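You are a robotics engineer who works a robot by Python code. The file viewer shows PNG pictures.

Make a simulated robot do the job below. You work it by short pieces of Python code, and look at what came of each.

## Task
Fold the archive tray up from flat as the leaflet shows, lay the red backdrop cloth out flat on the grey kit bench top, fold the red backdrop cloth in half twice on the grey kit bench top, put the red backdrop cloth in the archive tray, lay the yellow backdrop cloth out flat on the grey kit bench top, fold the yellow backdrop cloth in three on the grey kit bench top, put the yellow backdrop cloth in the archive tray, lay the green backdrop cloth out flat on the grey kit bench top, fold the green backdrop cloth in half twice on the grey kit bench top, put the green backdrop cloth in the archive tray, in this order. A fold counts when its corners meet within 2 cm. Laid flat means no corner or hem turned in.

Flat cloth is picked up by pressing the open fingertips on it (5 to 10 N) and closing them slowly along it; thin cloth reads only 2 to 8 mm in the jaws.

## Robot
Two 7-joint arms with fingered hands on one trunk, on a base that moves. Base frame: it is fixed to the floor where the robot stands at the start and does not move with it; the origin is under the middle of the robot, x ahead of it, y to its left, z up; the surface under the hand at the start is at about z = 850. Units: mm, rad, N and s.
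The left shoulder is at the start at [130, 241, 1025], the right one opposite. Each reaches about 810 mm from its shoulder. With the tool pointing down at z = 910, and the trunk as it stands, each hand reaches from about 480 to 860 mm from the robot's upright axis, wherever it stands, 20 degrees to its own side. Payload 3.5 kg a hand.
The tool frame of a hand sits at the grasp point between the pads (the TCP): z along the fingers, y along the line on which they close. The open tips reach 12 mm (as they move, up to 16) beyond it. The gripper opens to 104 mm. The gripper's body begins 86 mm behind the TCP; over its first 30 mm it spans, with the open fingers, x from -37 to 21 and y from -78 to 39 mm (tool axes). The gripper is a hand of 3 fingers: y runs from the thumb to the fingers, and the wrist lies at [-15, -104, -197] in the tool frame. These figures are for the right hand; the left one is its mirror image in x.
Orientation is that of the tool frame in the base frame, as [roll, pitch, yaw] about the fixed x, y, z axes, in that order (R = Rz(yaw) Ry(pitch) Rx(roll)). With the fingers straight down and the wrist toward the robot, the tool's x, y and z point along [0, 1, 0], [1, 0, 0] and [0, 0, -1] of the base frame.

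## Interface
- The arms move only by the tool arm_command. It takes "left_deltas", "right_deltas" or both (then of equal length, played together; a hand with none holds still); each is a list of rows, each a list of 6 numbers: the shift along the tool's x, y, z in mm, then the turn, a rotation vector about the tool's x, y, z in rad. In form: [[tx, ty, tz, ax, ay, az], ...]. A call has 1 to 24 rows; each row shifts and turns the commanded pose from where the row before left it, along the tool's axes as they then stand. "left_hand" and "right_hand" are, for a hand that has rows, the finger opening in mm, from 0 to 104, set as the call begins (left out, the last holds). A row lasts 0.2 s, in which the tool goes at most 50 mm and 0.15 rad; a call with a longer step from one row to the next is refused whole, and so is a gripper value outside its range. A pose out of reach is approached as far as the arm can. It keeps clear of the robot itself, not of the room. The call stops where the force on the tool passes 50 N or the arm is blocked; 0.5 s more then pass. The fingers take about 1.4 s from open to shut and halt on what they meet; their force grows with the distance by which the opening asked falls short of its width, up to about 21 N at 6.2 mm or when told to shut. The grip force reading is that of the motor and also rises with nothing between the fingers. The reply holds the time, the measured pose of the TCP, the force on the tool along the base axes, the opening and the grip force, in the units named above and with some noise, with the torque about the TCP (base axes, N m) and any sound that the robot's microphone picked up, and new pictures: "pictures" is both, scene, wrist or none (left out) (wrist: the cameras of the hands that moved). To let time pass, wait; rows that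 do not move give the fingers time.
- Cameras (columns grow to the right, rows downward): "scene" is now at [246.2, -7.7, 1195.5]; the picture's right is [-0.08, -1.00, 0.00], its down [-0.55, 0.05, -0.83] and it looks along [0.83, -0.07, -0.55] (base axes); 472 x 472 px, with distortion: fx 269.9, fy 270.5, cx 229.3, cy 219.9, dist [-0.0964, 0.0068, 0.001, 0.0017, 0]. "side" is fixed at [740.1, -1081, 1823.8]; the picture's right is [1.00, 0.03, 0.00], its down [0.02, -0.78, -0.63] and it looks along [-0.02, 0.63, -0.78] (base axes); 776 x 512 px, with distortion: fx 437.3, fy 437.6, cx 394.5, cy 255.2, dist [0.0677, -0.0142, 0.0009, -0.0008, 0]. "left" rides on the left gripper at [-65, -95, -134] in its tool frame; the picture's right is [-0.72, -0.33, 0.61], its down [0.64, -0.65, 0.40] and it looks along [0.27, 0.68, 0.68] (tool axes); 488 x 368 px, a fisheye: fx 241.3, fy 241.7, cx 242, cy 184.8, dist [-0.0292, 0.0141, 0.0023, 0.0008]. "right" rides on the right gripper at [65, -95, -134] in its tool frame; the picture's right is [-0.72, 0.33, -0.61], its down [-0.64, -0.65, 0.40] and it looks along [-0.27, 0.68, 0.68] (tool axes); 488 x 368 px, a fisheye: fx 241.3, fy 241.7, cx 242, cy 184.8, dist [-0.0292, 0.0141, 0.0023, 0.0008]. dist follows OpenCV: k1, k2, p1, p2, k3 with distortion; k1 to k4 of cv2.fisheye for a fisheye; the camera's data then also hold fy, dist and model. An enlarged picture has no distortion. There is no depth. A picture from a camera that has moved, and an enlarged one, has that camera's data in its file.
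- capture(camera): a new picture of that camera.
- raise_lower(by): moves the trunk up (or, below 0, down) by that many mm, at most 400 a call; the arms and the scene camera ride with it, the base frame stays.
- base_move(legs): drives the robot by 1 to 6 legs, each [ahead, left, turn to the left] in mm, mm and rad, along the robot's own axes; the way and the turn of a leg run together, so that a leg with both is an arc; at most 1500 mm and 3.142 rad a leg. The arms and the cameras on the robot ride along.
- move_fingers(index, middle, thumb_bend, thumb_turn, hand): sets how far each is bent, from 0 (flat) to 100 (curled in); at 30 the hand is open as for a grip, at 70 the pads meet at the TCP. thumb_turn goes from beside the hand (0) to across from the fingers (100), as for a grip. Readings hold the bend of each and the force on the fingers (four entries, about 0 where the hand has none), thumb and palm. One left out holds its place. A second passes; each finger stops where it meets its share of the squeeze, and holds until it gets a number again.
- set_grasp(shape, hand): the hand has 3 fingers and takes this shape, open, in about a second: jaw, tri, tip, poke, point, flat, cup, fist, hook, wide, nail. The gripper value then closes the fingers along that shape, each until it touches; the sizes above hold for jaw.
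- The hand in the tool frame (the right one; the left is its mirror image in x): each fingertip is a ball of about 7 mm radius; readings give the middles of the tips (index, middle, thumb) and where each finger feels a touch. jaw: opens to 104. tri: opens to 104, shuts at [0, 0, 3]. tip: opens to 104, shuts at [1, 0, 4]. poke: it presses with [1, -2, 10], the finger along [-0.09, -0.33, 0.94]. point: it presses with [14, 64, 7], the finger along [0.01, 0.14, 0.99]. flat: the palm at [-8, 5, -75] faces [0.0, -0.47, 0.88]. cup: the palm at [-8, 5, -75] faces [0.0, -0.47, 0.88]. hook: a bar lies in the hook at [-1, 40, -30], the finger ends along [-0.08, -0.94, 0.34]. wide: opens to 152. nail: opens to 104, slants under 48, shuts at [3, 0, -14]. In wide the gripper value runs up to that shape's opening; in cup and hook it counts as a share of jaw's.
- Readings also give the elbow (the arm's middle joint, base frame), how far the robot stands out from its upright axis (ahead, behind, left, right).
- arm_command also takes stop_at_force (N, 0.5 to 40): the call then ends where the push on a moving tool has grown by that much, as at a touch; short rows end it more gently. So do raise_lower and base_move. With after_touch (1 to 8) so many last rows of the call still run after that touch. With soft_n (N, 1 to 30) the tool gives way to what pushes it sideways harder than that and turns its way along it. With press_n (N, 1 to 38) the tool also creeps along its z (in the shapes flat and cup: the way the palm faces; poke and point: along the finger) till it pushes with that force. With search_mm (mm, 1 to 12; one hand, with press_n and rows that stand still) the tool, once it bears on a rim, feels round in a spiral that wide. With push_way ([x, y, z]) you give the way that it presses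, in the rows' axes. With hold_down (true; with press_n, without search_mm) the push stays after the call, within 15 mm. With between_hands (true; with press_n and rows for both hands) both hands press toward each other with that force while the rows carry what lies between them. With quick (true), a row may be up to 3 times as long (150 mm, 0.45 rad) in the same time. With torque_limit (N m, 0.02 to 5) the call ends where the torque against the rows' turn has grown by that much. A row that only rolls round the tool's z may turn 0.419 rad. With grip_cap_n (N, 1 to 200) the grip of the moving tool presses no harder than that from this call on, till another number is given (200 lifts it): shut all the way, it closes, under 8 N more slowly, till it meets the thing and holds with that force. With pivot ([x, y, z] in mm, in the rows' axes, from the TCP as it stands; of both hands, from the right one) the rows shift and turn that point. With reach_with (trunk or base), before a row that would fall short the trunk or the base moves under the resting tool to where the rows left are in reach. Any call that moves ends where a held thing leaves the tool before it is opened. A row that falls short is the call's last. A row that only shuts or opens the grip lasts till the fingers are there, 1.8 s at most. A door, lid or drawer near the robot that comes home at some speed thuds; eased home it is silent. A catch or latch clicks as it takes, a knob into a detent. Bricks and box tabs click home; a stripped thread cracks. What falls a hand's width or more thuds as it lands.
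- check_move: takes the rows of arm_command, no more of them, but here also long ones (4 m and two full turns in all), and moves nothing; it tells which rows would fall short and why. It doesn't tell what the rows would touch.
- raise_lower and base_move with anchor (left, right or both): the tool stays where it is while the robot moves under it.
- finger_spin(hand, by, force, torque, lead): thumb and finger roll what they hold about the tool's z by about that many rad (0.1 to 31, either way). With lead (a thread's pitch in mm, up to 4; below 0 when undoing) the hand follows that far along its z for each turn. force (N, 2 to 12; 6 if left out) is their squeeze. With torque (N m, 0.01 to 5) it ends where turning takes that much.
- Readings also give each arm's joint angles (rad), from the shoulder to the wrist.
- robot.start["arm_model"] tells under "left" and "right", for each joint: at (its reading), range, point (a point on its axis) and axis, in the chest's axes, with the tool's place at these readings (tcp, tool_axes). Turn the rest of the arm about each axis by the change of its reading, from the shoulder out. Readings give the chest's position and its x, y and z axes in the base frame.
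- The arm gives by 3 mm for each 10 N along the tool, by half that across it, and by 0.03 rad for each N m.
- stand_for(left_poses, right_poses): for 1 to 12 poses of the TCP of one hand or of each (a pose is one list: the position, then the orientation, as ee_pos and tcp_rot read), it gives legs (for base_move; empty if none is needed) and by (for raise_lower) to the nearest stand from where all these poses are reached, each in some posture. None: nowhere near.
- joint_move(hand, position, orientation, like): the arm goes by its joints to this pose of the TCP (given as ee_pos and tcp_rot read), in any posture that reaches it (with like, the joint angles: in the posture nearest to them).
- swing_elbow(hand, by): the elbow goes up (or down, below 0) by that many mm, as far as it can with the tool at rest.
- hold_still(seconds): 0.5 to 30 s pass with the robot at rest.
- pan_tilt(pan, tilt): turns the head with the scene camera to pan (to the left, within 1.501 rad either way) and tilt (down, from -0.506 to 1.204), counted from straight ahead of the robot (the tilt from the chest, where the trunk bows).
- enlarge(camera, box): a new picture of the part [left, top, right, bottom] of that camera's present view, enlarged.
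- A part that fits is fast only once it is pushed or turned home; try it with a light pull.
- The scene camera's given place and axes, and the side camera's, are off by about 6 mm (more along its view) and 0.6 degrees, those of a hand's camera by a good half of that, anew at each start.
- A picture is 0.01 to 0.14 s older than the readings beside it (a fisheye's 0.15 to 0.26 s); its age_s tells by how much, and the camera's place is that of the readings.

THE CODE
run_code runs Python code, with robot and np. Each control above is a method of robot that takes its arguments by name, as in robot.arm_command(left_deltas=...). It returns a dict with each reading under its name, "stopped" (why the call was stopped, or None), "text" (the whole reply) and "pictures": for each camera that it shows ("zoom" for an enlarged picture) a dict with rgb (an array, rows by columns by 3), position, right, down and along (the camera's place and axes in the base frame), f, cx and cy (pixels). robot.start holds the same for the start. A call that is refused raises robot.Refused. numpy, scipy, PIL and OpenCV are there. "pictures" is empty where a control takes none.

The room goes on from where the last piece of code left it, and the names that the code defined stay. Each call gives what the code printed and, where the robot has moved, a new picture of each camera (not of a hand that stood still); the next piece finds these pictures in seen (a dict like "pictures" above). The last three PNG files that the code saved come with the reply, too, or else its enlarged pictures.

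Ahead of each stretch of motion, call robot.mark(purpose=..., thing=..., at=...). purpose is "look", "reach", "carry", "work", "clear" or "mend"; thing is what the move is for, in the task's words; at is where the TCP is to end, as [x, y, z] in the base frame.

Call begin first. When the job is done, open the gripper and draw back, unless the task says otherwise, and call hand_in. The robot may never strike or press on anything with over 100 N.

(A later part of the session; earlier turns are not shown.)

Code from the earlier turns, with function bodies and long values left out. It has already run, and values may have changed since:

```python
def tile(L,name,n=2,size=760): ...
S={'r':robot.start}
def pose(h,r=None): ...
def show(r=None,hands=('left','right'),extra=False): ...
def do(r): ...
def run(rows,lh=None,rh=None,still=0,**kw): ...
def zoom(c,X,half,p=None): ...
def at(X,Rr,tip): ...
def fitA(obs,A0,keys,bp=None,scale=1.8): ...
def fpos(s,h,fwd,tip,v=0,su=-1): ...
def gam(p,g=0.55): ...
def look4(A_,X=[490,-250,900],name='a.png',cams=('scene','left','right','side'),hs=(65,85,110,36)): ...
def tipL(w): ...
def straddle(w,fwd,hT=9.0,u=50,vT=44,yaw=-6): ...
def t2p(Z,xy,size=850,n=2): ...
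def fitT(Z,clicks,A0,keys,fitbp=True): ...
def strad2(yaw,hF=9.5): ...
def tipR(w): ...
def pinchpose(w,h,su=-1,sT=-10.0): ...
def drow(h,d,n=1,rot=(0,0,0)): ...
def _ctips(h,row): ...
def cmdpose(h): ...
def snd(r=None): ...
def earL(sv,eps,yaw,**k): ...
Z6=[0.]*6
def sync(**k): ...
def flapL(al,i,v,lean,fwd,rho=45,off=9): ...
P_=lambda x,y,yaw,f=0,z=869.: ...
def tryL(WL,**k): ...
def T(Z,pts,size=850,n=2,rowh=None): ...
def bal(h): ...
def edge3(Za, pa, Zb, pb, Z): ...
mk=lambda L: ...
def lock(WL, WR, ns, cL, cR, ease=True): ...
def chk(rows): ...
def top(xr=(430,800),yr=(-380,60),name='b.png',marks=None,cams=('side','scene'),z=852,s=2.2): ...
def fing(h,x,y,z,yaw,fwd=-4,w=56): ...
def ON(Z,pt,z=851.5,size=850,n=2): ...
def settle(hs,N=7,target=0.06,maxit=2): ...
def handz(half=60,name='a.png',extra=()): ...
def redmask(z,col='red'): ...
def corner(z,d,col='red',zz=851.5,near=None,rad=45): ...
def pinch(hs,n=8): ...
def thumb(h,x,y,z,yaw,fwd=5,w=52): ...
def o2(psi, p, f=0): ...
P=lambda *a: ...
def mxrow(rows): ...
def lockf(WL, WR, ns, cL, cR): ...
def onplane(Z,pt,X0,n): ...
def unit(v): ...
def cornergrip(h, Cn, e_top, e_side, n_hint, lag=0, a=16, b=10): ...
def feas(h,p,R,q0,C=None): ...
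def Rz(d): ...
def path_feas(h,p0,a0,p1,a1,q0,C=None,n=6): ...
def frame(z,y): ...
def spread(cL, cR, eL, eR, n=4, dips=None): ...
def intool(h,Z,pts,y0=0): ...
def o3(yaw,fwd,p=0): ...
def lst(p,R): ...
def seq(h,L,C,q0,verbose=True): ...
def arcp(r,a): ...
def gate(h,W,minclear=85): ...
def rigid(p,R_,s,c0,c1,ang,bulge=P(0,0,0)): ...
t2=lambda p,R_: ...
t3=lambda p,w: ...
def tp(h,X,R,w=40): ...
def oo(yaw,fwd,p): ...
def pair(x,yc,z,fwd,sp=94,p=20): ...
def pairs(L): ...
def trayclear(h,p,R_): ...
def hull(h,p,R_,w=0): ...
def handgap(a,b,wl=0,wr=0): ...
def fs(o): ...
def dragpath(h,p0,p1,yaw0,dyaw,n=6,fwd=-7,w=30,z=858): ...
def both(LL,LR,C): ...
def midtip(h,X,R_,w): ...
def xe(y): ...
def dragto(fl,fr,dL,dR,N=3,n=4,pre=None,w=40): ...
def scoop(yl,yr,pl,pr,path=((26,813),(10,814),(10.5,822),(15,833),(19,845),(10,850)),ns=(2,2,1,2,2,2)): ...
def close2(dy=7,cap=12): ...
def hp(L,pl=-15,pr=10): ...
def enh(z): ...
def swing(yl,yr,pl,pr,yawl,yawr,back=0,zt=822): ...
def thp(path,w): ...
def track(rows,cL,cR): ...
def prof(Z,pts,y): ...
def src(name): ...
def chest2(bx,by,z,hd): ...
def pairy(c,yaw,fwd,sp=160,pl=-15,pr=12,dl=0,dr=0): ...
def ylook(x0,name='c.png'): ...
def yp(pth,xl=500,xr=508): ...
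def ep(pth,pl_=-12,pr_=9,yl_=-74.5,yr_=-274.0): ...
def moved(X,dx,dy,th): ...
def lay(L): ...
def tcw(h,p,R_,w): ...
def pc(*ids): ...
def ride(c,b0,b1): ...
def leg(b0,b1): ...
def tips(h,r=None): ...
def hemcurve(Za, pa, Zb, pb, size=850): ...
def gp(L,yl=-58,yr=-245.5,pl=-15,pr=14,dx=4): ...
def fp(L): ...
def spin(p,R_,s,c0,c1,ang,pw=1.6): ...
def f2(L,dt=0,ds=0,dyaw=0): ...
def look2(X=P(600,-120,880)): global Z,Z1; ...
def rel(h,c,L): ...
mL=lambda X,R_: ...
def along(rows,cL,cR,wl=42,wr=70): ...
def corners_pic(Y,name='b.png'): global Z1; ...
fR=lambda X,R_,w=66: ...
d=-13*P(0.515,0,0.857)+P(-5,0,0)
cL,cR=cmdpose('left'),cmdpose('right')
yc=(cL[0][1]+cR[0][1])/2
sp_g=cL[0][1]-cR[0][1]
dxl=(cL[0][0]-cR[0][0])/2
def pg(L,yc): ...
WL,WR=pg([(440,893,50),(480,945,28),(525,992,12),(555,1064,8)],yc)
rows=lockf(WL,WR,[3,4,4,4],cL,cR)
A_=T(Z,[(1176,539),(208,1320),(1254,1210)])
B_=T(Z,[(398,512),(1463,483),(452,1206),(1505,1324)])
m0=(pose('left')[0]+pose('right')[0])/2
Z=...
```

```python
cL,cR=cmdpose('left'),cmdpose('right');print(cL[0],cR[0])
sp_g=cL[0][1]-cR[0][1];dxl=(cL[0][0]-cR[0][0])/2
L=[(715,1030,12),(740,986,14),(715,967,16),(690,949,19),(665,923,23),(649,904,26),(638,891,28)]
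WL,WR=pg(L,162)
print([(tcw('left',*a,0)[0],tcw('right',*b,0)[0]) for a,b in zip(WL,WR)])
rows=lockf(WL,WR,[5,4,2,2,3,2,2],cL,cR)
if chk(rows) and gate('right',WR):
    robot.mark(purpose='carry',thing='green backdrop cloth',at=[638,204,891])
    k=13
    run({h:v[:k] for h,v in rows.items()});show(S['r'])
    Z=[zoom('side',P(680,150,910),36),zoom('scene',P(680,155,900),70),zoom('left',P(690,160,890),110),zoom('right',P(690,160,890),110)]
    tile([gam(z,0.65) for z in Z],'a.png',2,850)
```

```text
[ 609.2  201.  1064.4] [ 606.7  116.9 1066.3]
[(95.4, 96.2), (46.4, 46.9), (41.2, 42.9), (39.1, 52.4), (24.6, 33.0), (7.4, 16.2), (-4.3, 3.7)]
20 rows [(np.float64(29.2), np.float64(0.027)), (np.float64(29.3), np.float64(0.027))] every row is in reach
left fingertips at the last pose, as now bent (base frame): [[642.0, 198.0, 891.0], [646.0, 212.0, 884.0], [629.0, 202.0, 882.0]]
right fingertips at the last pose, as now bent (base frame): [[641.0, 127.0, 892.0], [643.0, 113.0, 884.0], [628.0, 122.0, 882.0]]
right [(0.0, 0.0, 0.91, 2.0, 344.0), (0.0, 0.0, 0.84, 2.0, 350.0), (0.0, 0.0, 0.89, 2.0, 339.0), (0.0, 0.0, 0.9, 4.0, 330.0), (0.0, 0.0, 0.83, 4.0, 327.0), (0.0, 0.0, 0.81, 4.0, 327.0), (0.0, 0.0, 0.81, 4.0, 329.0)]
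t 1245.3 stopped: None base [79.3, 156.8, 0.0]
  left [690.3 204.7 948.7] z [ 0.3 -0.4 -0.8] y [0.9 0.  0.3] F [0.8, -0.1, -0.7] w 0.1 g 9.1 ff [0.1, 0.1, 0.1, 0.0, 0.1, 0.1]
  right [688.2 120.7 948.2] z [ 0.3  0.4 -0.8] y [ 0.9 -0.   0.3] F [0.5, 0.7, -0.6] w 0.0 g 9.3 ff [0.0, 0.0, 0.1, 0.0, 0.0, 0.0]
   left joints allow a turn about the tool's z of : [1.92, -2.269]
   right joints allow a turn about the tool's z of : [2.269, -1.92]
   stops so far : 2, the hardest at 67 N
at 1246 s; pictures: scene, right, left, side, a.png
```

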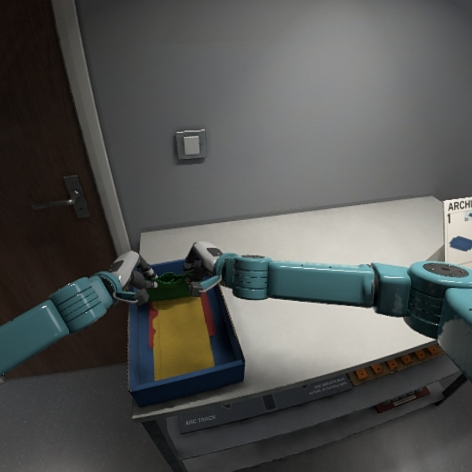

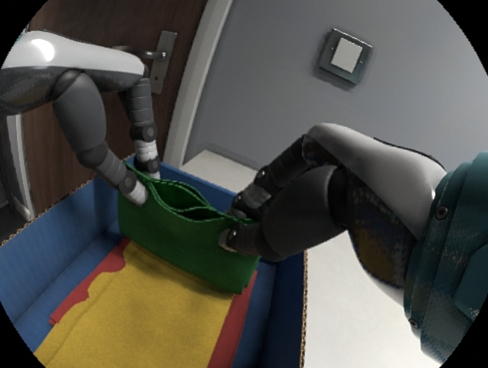

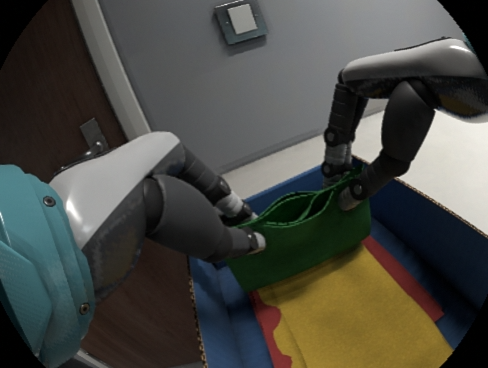

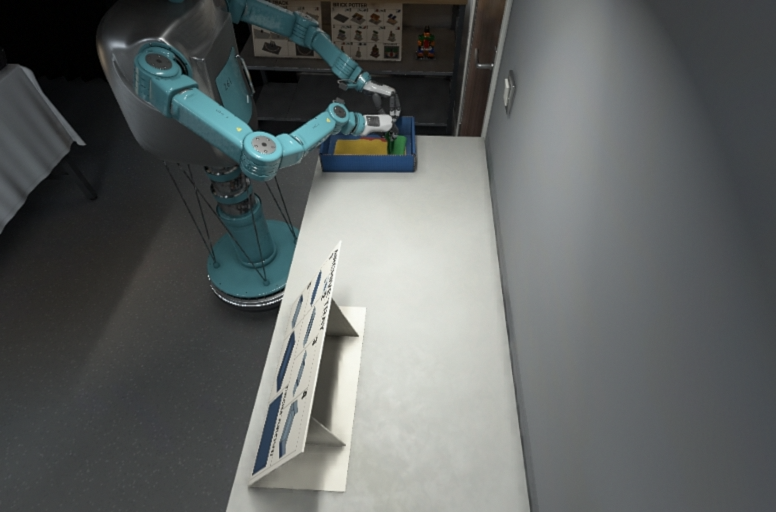

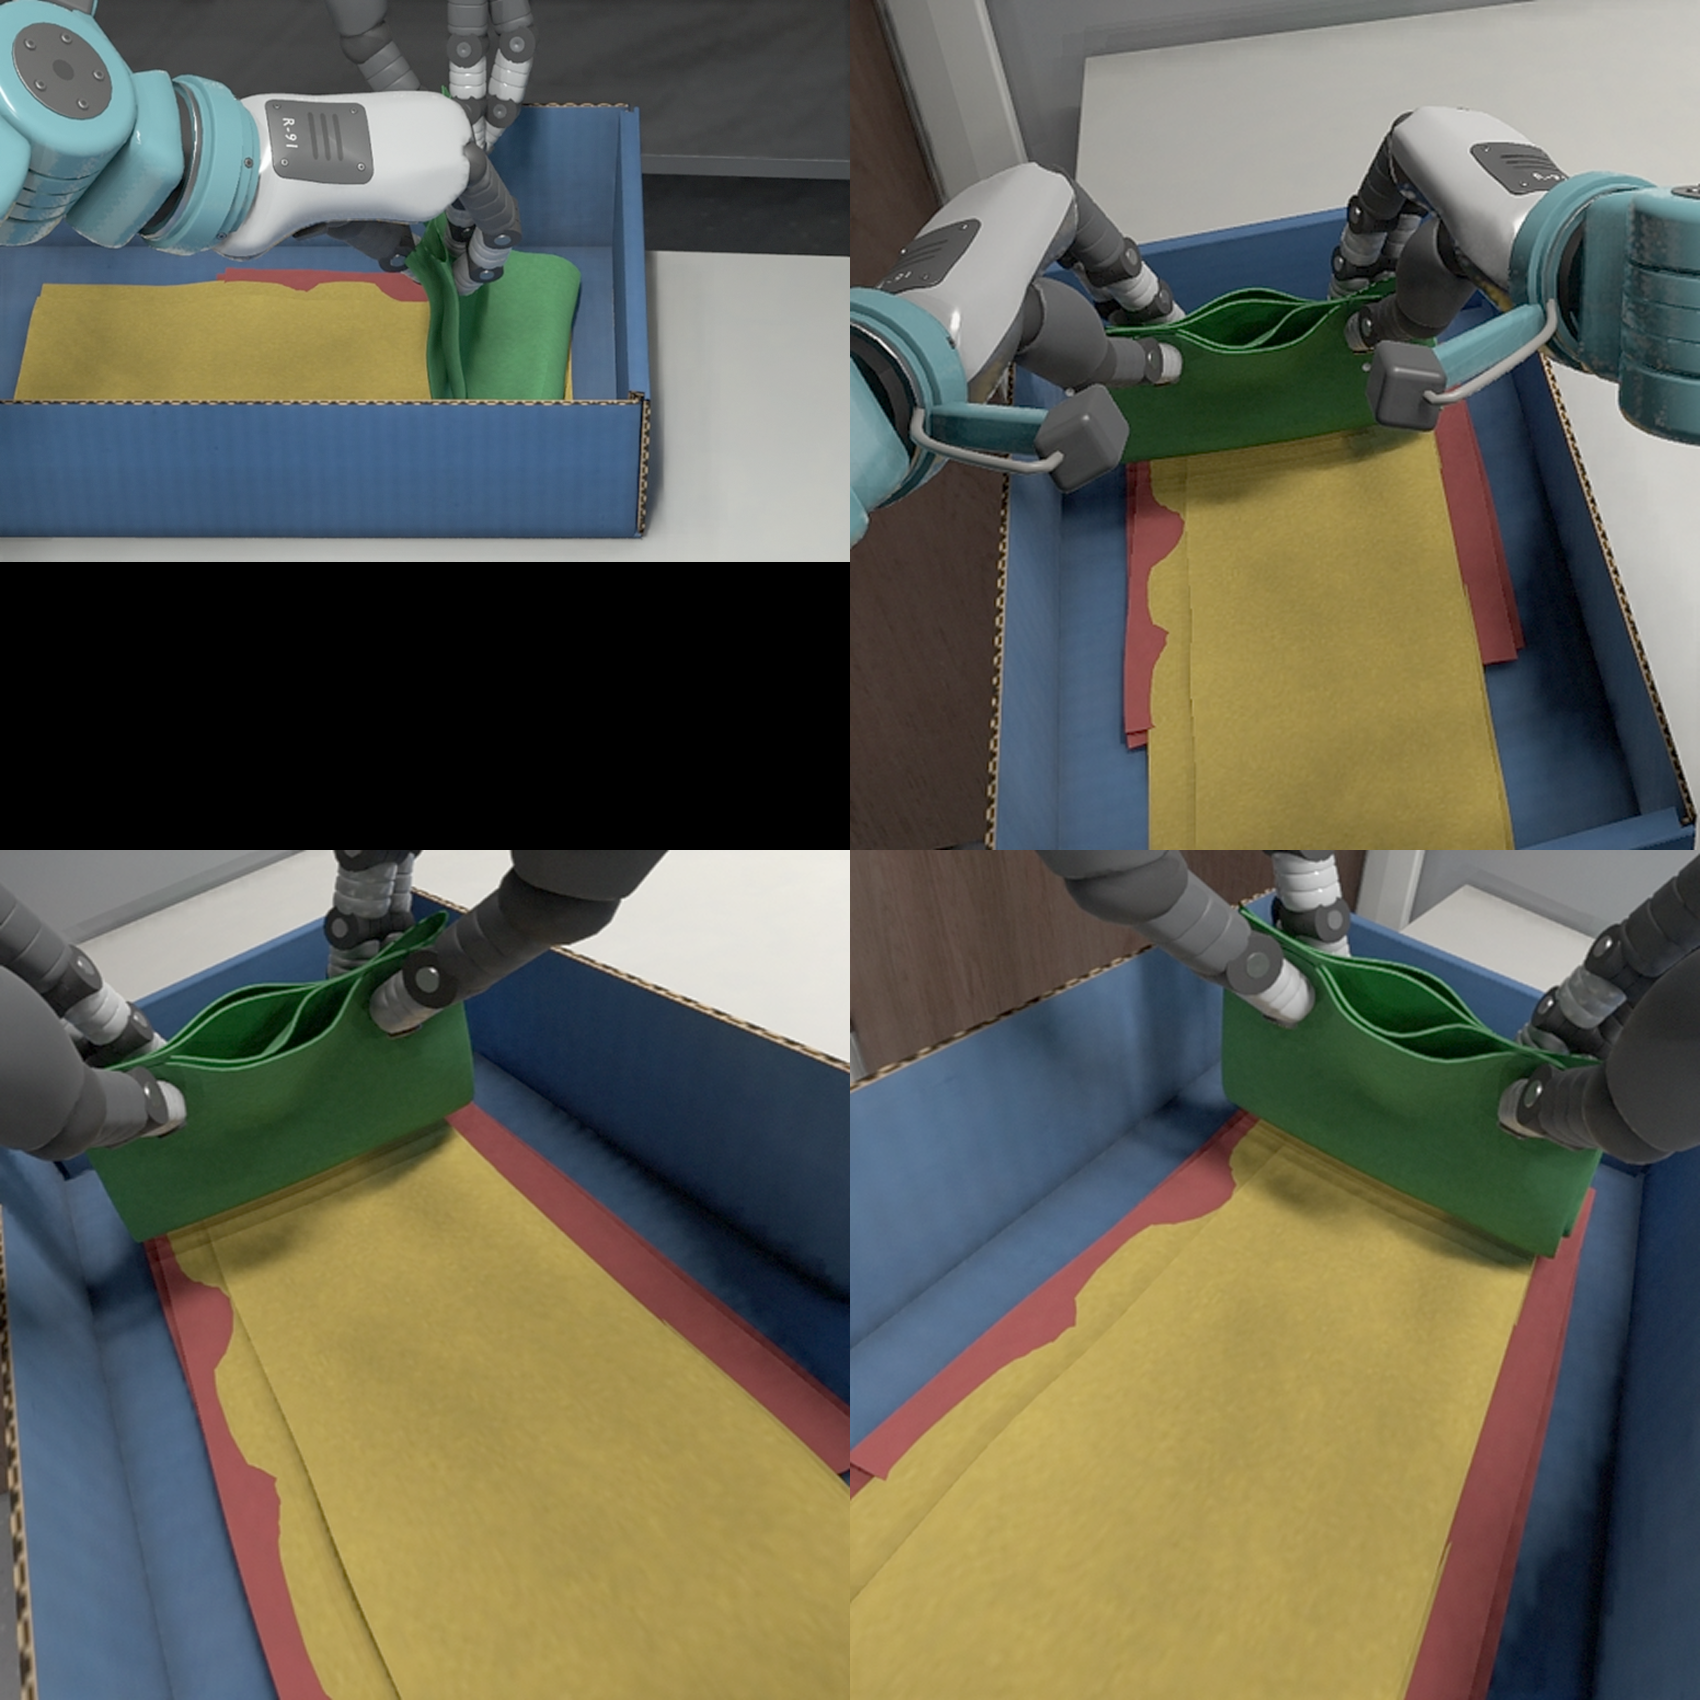

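```python
def pg2(L): return [(P(x+dxl,yc+sp_g/2,z),o3(0,f,-p)) for x,z,f,p,yc in L],[(P(x-dxl,yc-sp_g/2,z),o3(0,f,p)) for x,z,f,p,yc in L]
for a in [(638,891,28,26,162),(640,891,20,26,160),(640,891,18,24,160),(640,893,16,26,160),(640,889,14,26,160),(640,891,20,22,160)]:
    l,r=pg2([a]);print(a,tcw('left',*l[0],0),tcw('right',*r[0],0),handgap(l[0],r[0],0,0))
    l2=(l[0][0]+P(-12,0,10),l[0][1]);r2=(r[0][0]+P(-12,0,10),r[0][1]);print('   open',tcw('left',*l2,90),tcw('right',*r2,90))
ON(Z,(580,275),862);ON(Z,(563,398),862)
```

```text
(638, 891, 28, 26, 162) (-4.3, 6, 3) (3.7, 6, 2) (42.8, 15, 15)
   open (4.8, 5, 3) (11.0, 6, 2)
(640, 891, 20, 26, 160) (6.8, 5, 3) (12.1, 6, 2) (42.8, 15, 15)
   open (11.7, 5, 3) (20.1, 5, 2)
(640, 891, 18, 24, 160) (10.2, 5, 3) (17.6, 6, 2) (32.4, 15, 15)
   open (15.7, 5, 3) (23.8, 5, 2)
(640, 893, 16, 26, 160) (9.9, 5, 3) (18.6, 5, 2) (42.8, 15, 15)
   open (16.5, 5, 3) (23.8, 5, 2)
(640, 889, 14, 26, 160) (8.8, 8, 3) (18.0, 5, 2) (42.8, 15, 15)
   open (15.2, 5, 3) (22.8, 5, 2)
(640, 891, 20, 22, 160) (11.7, 5, 3) (18.0, 6, 2) (22.0, 15, 15)
   open (16.5, 5, 3) (25.0, 5, 2)
[745.  221.7 862. ]
[738.5 133.4 862. ]
at 1246 s; pictures: none, as the robot has not moved
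```

```python
cL,cR=cmdpose('left'),cmdpose('right')
WL,WR=pg2([(670,925,19,26,161),(658,905,19,25.5,160),(650,890,19,25,159)])
print([(tcw('left',*a,0)[0],tcw('right',*b,0)[0]) for a,b in zip(WL,WR)])
rows=lockf(WL,WR,[3,2,3],cL,cR)
if chk(rows) and gate('right',WR):
    robot.mark(purpose='carry',thing='green backdrop cloth',at=[651,201,890])
    run(rows);show(S['r'],extra=True)
    Z=[zoom('side',P(680,160,890),30),zoom('scene',P(665,155,880),60),zoom('left',P(660,160,870),110),zoom('right',P(660,160,870),110)]
    tile([gam(z,0.65) for z in Z],'a.png',2,850)
```

```text
[(28.0, 37.6), (15.9, 23.5), (9.0, 13.5)]
8 rows [(np.float64(12.5), np.float64(0.005)), (np.float64(12.4), np.float64(0.005))] every row is in reach
left fingertips at the last pose, as now bent (base frame): [[654.0, 195.0, 889.0], [657.0, 209.0, 882.0], [641.0, 200.0, 882.0]]
right fingertips at the last pose, as now bent (base frame): [[653.0, 124.0, 890.0], [653.0, 110.0, 882.0], [638.0, 119.0, 883.0]]
right [(0.0, 0.0, 0.86, 4.0, 326.0), (0.0, 0.0, 0.85, 4.0, 326.0), (0.0, 0.0, 0.85, 4.0, 327.0)]
t 1248.0 stopped: None base [79.3, 156.8, 0.0]
  left [649.8 201.2 890.7] z [ 0.3 -0.4 -0.9] y [ 0.9 -0.   0.3] F [-0.1, -0.2, 0.5] w 0.1 g 9.0 ff [0.1, 0.0, 0.0, 0.0, 0.0, 0.1]
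    q [0.888, 0.529, -1.257, 1.658, 0.033, -0.754, 1.539] elbow [337.5, 526.7, 1053.7] tips [[652.2, 195.2, 890.2], [655.8, 209.2, 882.9], [639.9, 199.6, 883.3]]
  right [648.  116.6 891.1] z [ 0.3  0.4 -0.9] y [0.9 0.  0.3] F [-0.9, 0.7, 1.3] w 0.0 g 8.8 ff [0.0, 0.0, 0.0, 0.1, 0.1, 0.1]
    q [1.04, 0.553, -1.471, 1.663, 0.002, -0.759, 1.752] elbow [356.1, -215.7, 1086.2] tips [[652.6, 123.4, 891.8], [652.2, 110.3, 883.5], [637.7, 118.2, 883.4]]
   left joints allow a turn about the tool's z of : [2.618, -2.967]
   right joints allow a turn about the tool's z of : [2.793, -2.618]
   stops so far : 2, the hardest at 67 N
at 1248 s; pictures: scene, right, left, side, a.png
```

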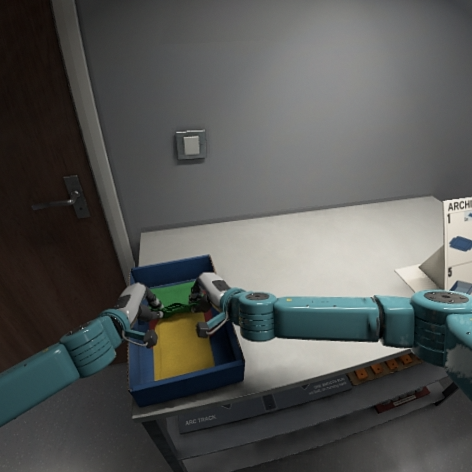

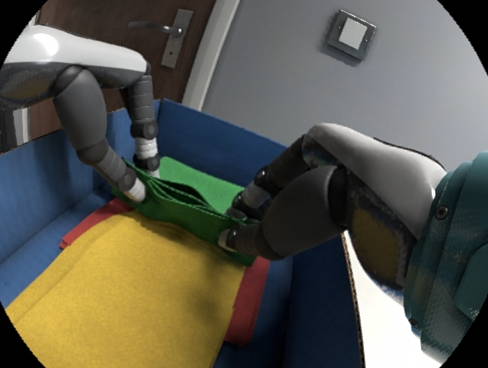

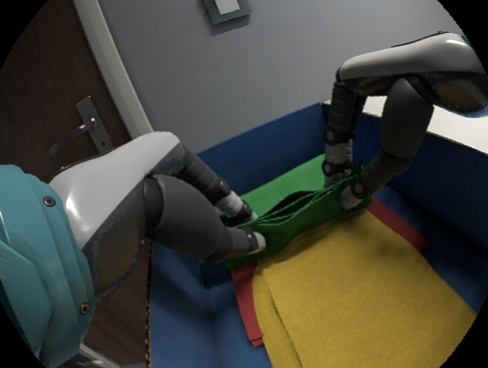

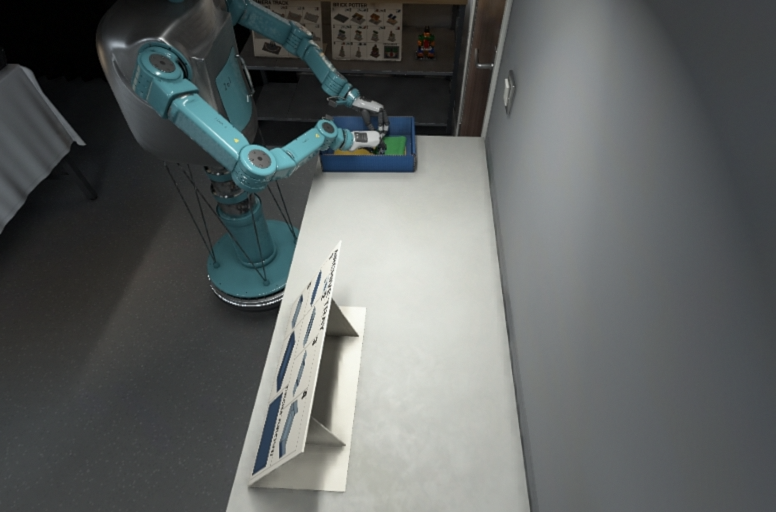

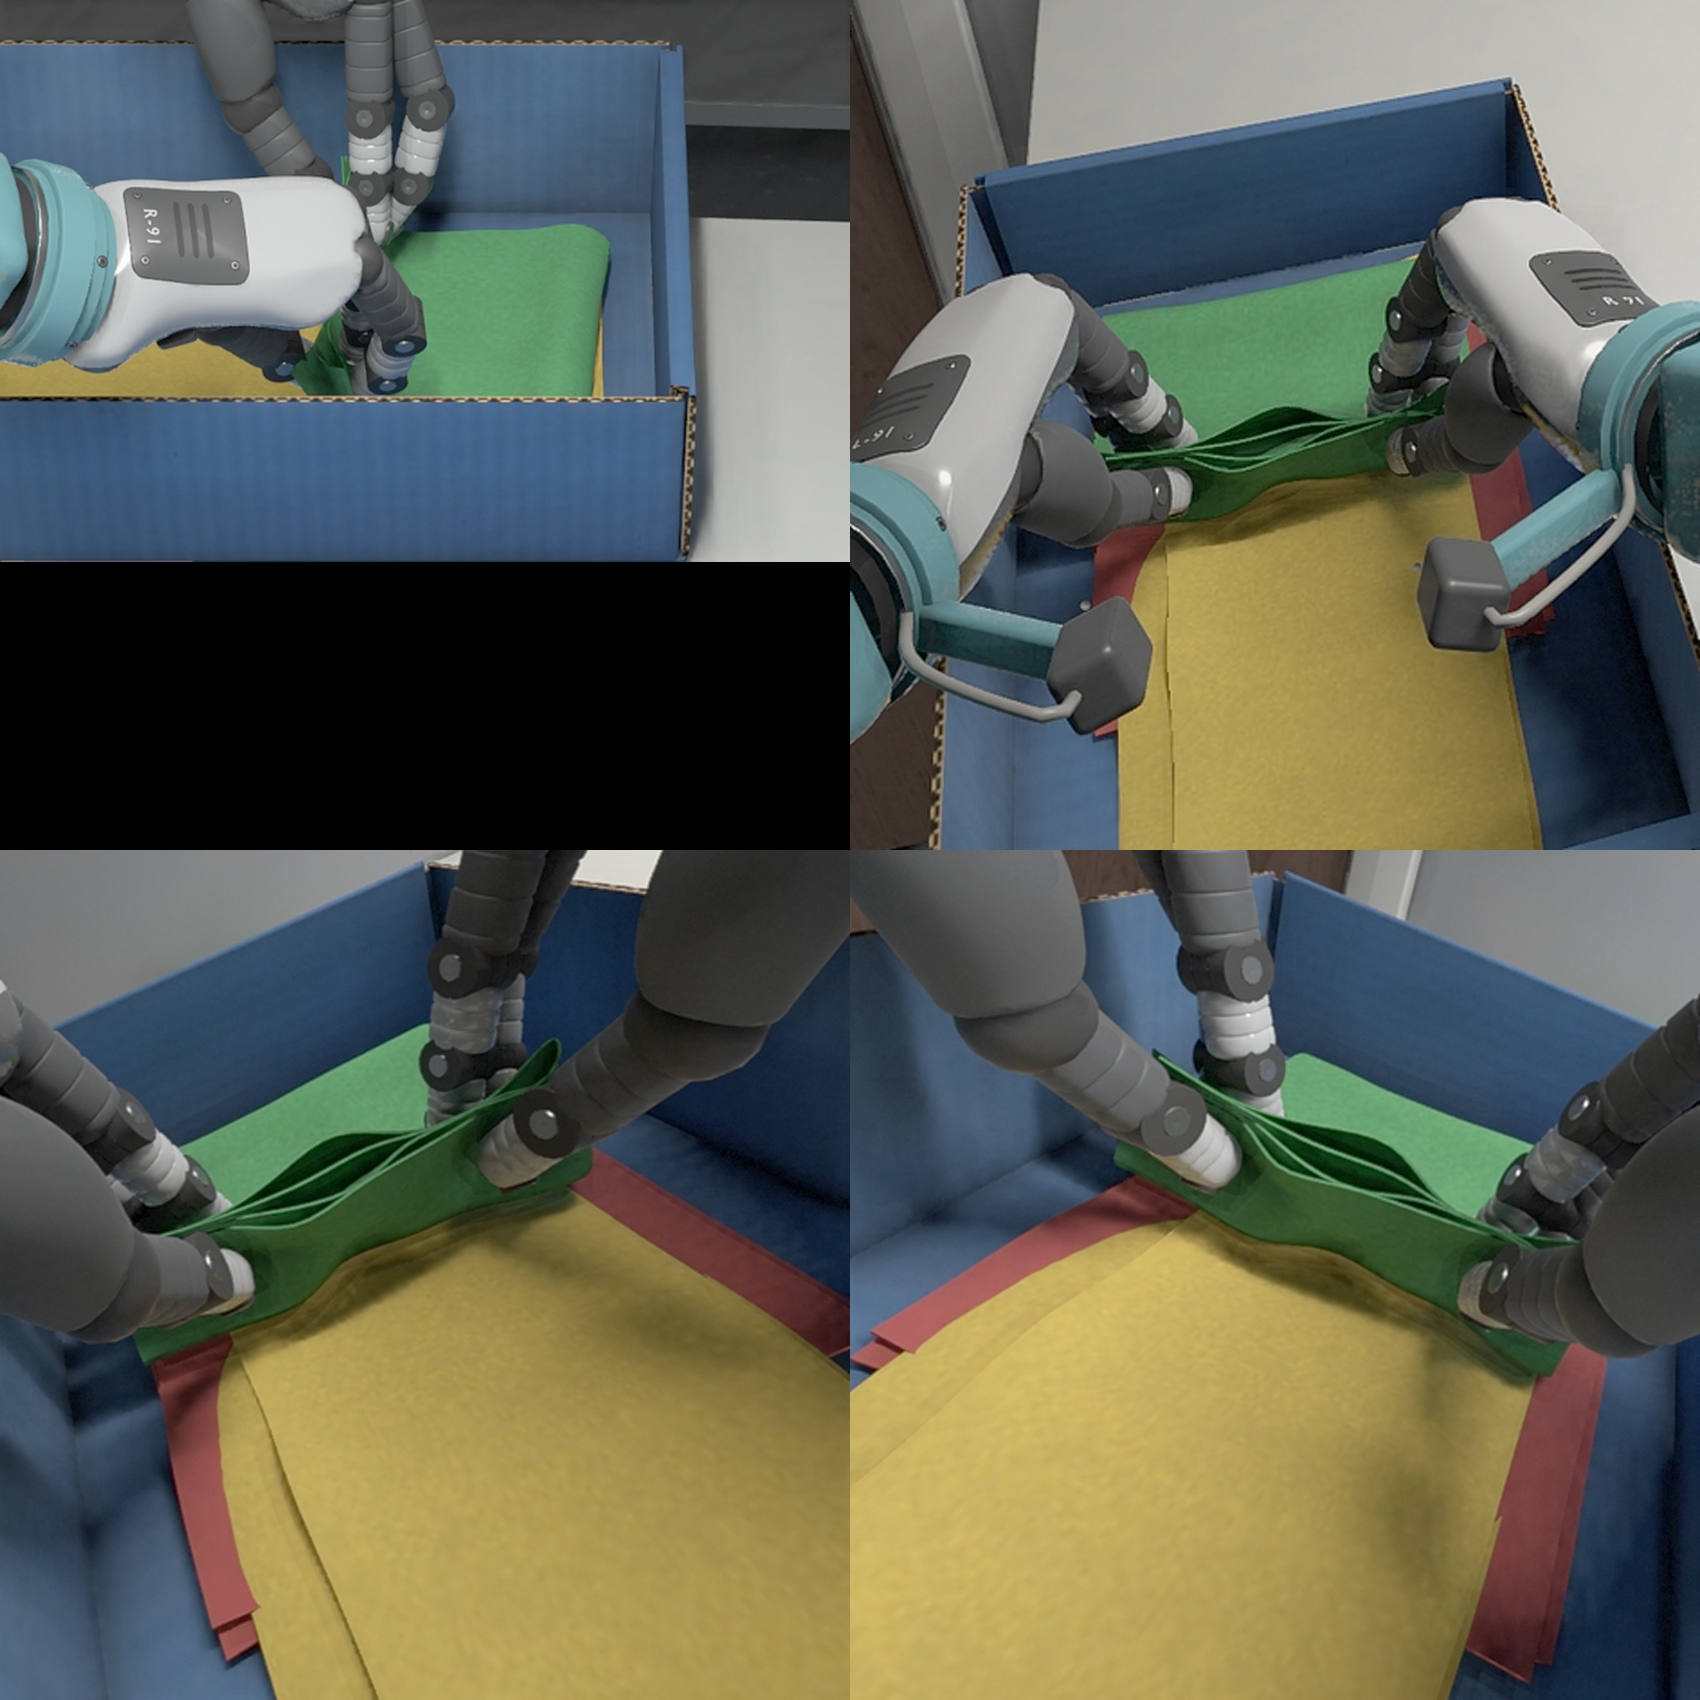

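```python
cL,cR=cmdpose('left'),cmdpose('right')
D=[P(-10,0,4),P(-25,0,8),P(-38,0,14),P(-44,0,48)]
WL=[(cL[0]+d,cL[1]) for d in D]+[(P(612,222,990),o3(0,12,-16))]
WR=[(cR[0]+d,cR[1]) for d in D]+[(P(612,92,990),o3(0,12,16))]
print([(tcw('left',*a,44)[0],tcw('right',*b,44)[0],handgap(a,b,44,44)[0]) for a,b in zip(WL,WR)])
rows=lockf(WL,WR,[2,2,2,3,4],cL,cR)
if chk(rows) and gate('right',WR) and min(min(tcw('left',*a,44)[0],tcw('right',*b,44)[0]) for a,b in zip(WL,WR))>6:
    robot.mark(purpose='clear',thing='green backdrop cloth',at=[612,222,990])
    run({h:[Z6]+v for h,v in rows.items()},lh=44,rh=44,still=3);show(S['r'],extra=True)
    Z=[zoom('side',P(620,150,890),48),zoom('scene',P(640,155,870),80),zoom('left',P(630,160,860),110),zoom('right',P(630,160,860),110)]
    tile([gam(z,0.65) for z in Z],'a.png',2,850)
    X=P(608,222,864)
    Z1=[zoom('side',X,12),zoom('scene',X,18),zoom('left',X,26),zoom('right',X,24)]
    tile([gam(z,0.6) for z in Z1],'b.png',2,850)
```

```text
[(10.3, 16.9, 37.7), (12.4, 19.5, 37.7), (16.1, 22.6, 37.7), (37.3, 44.0, 37.7), (57.1, 59.3, 36.9)]
13 rows [(np.float64(16.1), np.float64(0.075)), (np.float64(17.0), np.float64(0.075))] every row is in reach
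left fingertips at the last pose, as now bent (base frame): [[615.0, 216.0, 989.0], [617.0, 231.0, 983.0], [601.0, 221.0, 984.0]]
right fingertips at the last pose, as now bent (base frame): [[617.0, 99.0, 989.0], [616.0, 84.0, 984.0], [601.0, 93.0, 984.0]]
right [(0.0, 0.0, 0.8, 4.0, 325.0), (0.0, 0.0, 0.73, 4.0, 322.0), (0.0, 0.0, 0.66, 4.0, 320.0), (0.0, 0.0, 0.56, 4.0, 317.0), (0.0, 0.0, 0.52, 4.0, 319.0)]
t 1252.5 stopped: None base [79.3, 156.8, 0.0]
  left [611.7 222.3 989.1] z [ 0.2 -0.3 -0.9] y [1.  0.  0.2] F [0.0, -0.1, 0.7] w 42.3 g 0.0 ff [0.1, 0.0, 0.0, 0.0, 0.0, 0.0]
    q [1.093, 0.6, -1.208, 1.995, 0.394, -1.258, 1.382] elbow [362.6, 548.8, 1108.8] tips [[640.6, 215.7, 992.8], [642.5, 232.1, 988.6], [583.3, 222.2, 979.9]]
  right [611.6  92.5 989. ] z [ 0.2  0.3 -0.9] y [1.  0.  0.2] F [0.5, 0.2, -0.3] w 42.3 g 0.2 ff [0.0, 0.1, 0.0, 0.0, 0.0, 0.0]
    q [1.304, 0.641, -1.459, 1.99, 0.443, -1.18, 1.559] elbow [376.5, -241.4, 1154.5] tips [[640.2, 100.5, 993.4], [642.0, 83.3, 988.0], [583.0, 93.5, 980.5]]
   left_mean force : [0.0, 0.17, -0.27]
   right_mean force : [0.15, -0.09, 0.06]
   left joints allow a turn about the tool's z of : [0.873, -1.92]
   right joints allow a turn about the tool's z of : [1.92, -0.873]
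   stops so far : 2, the hardest at 67 N
at 1253 s; pictures: scene, right, left, side, a.png, b.png
```

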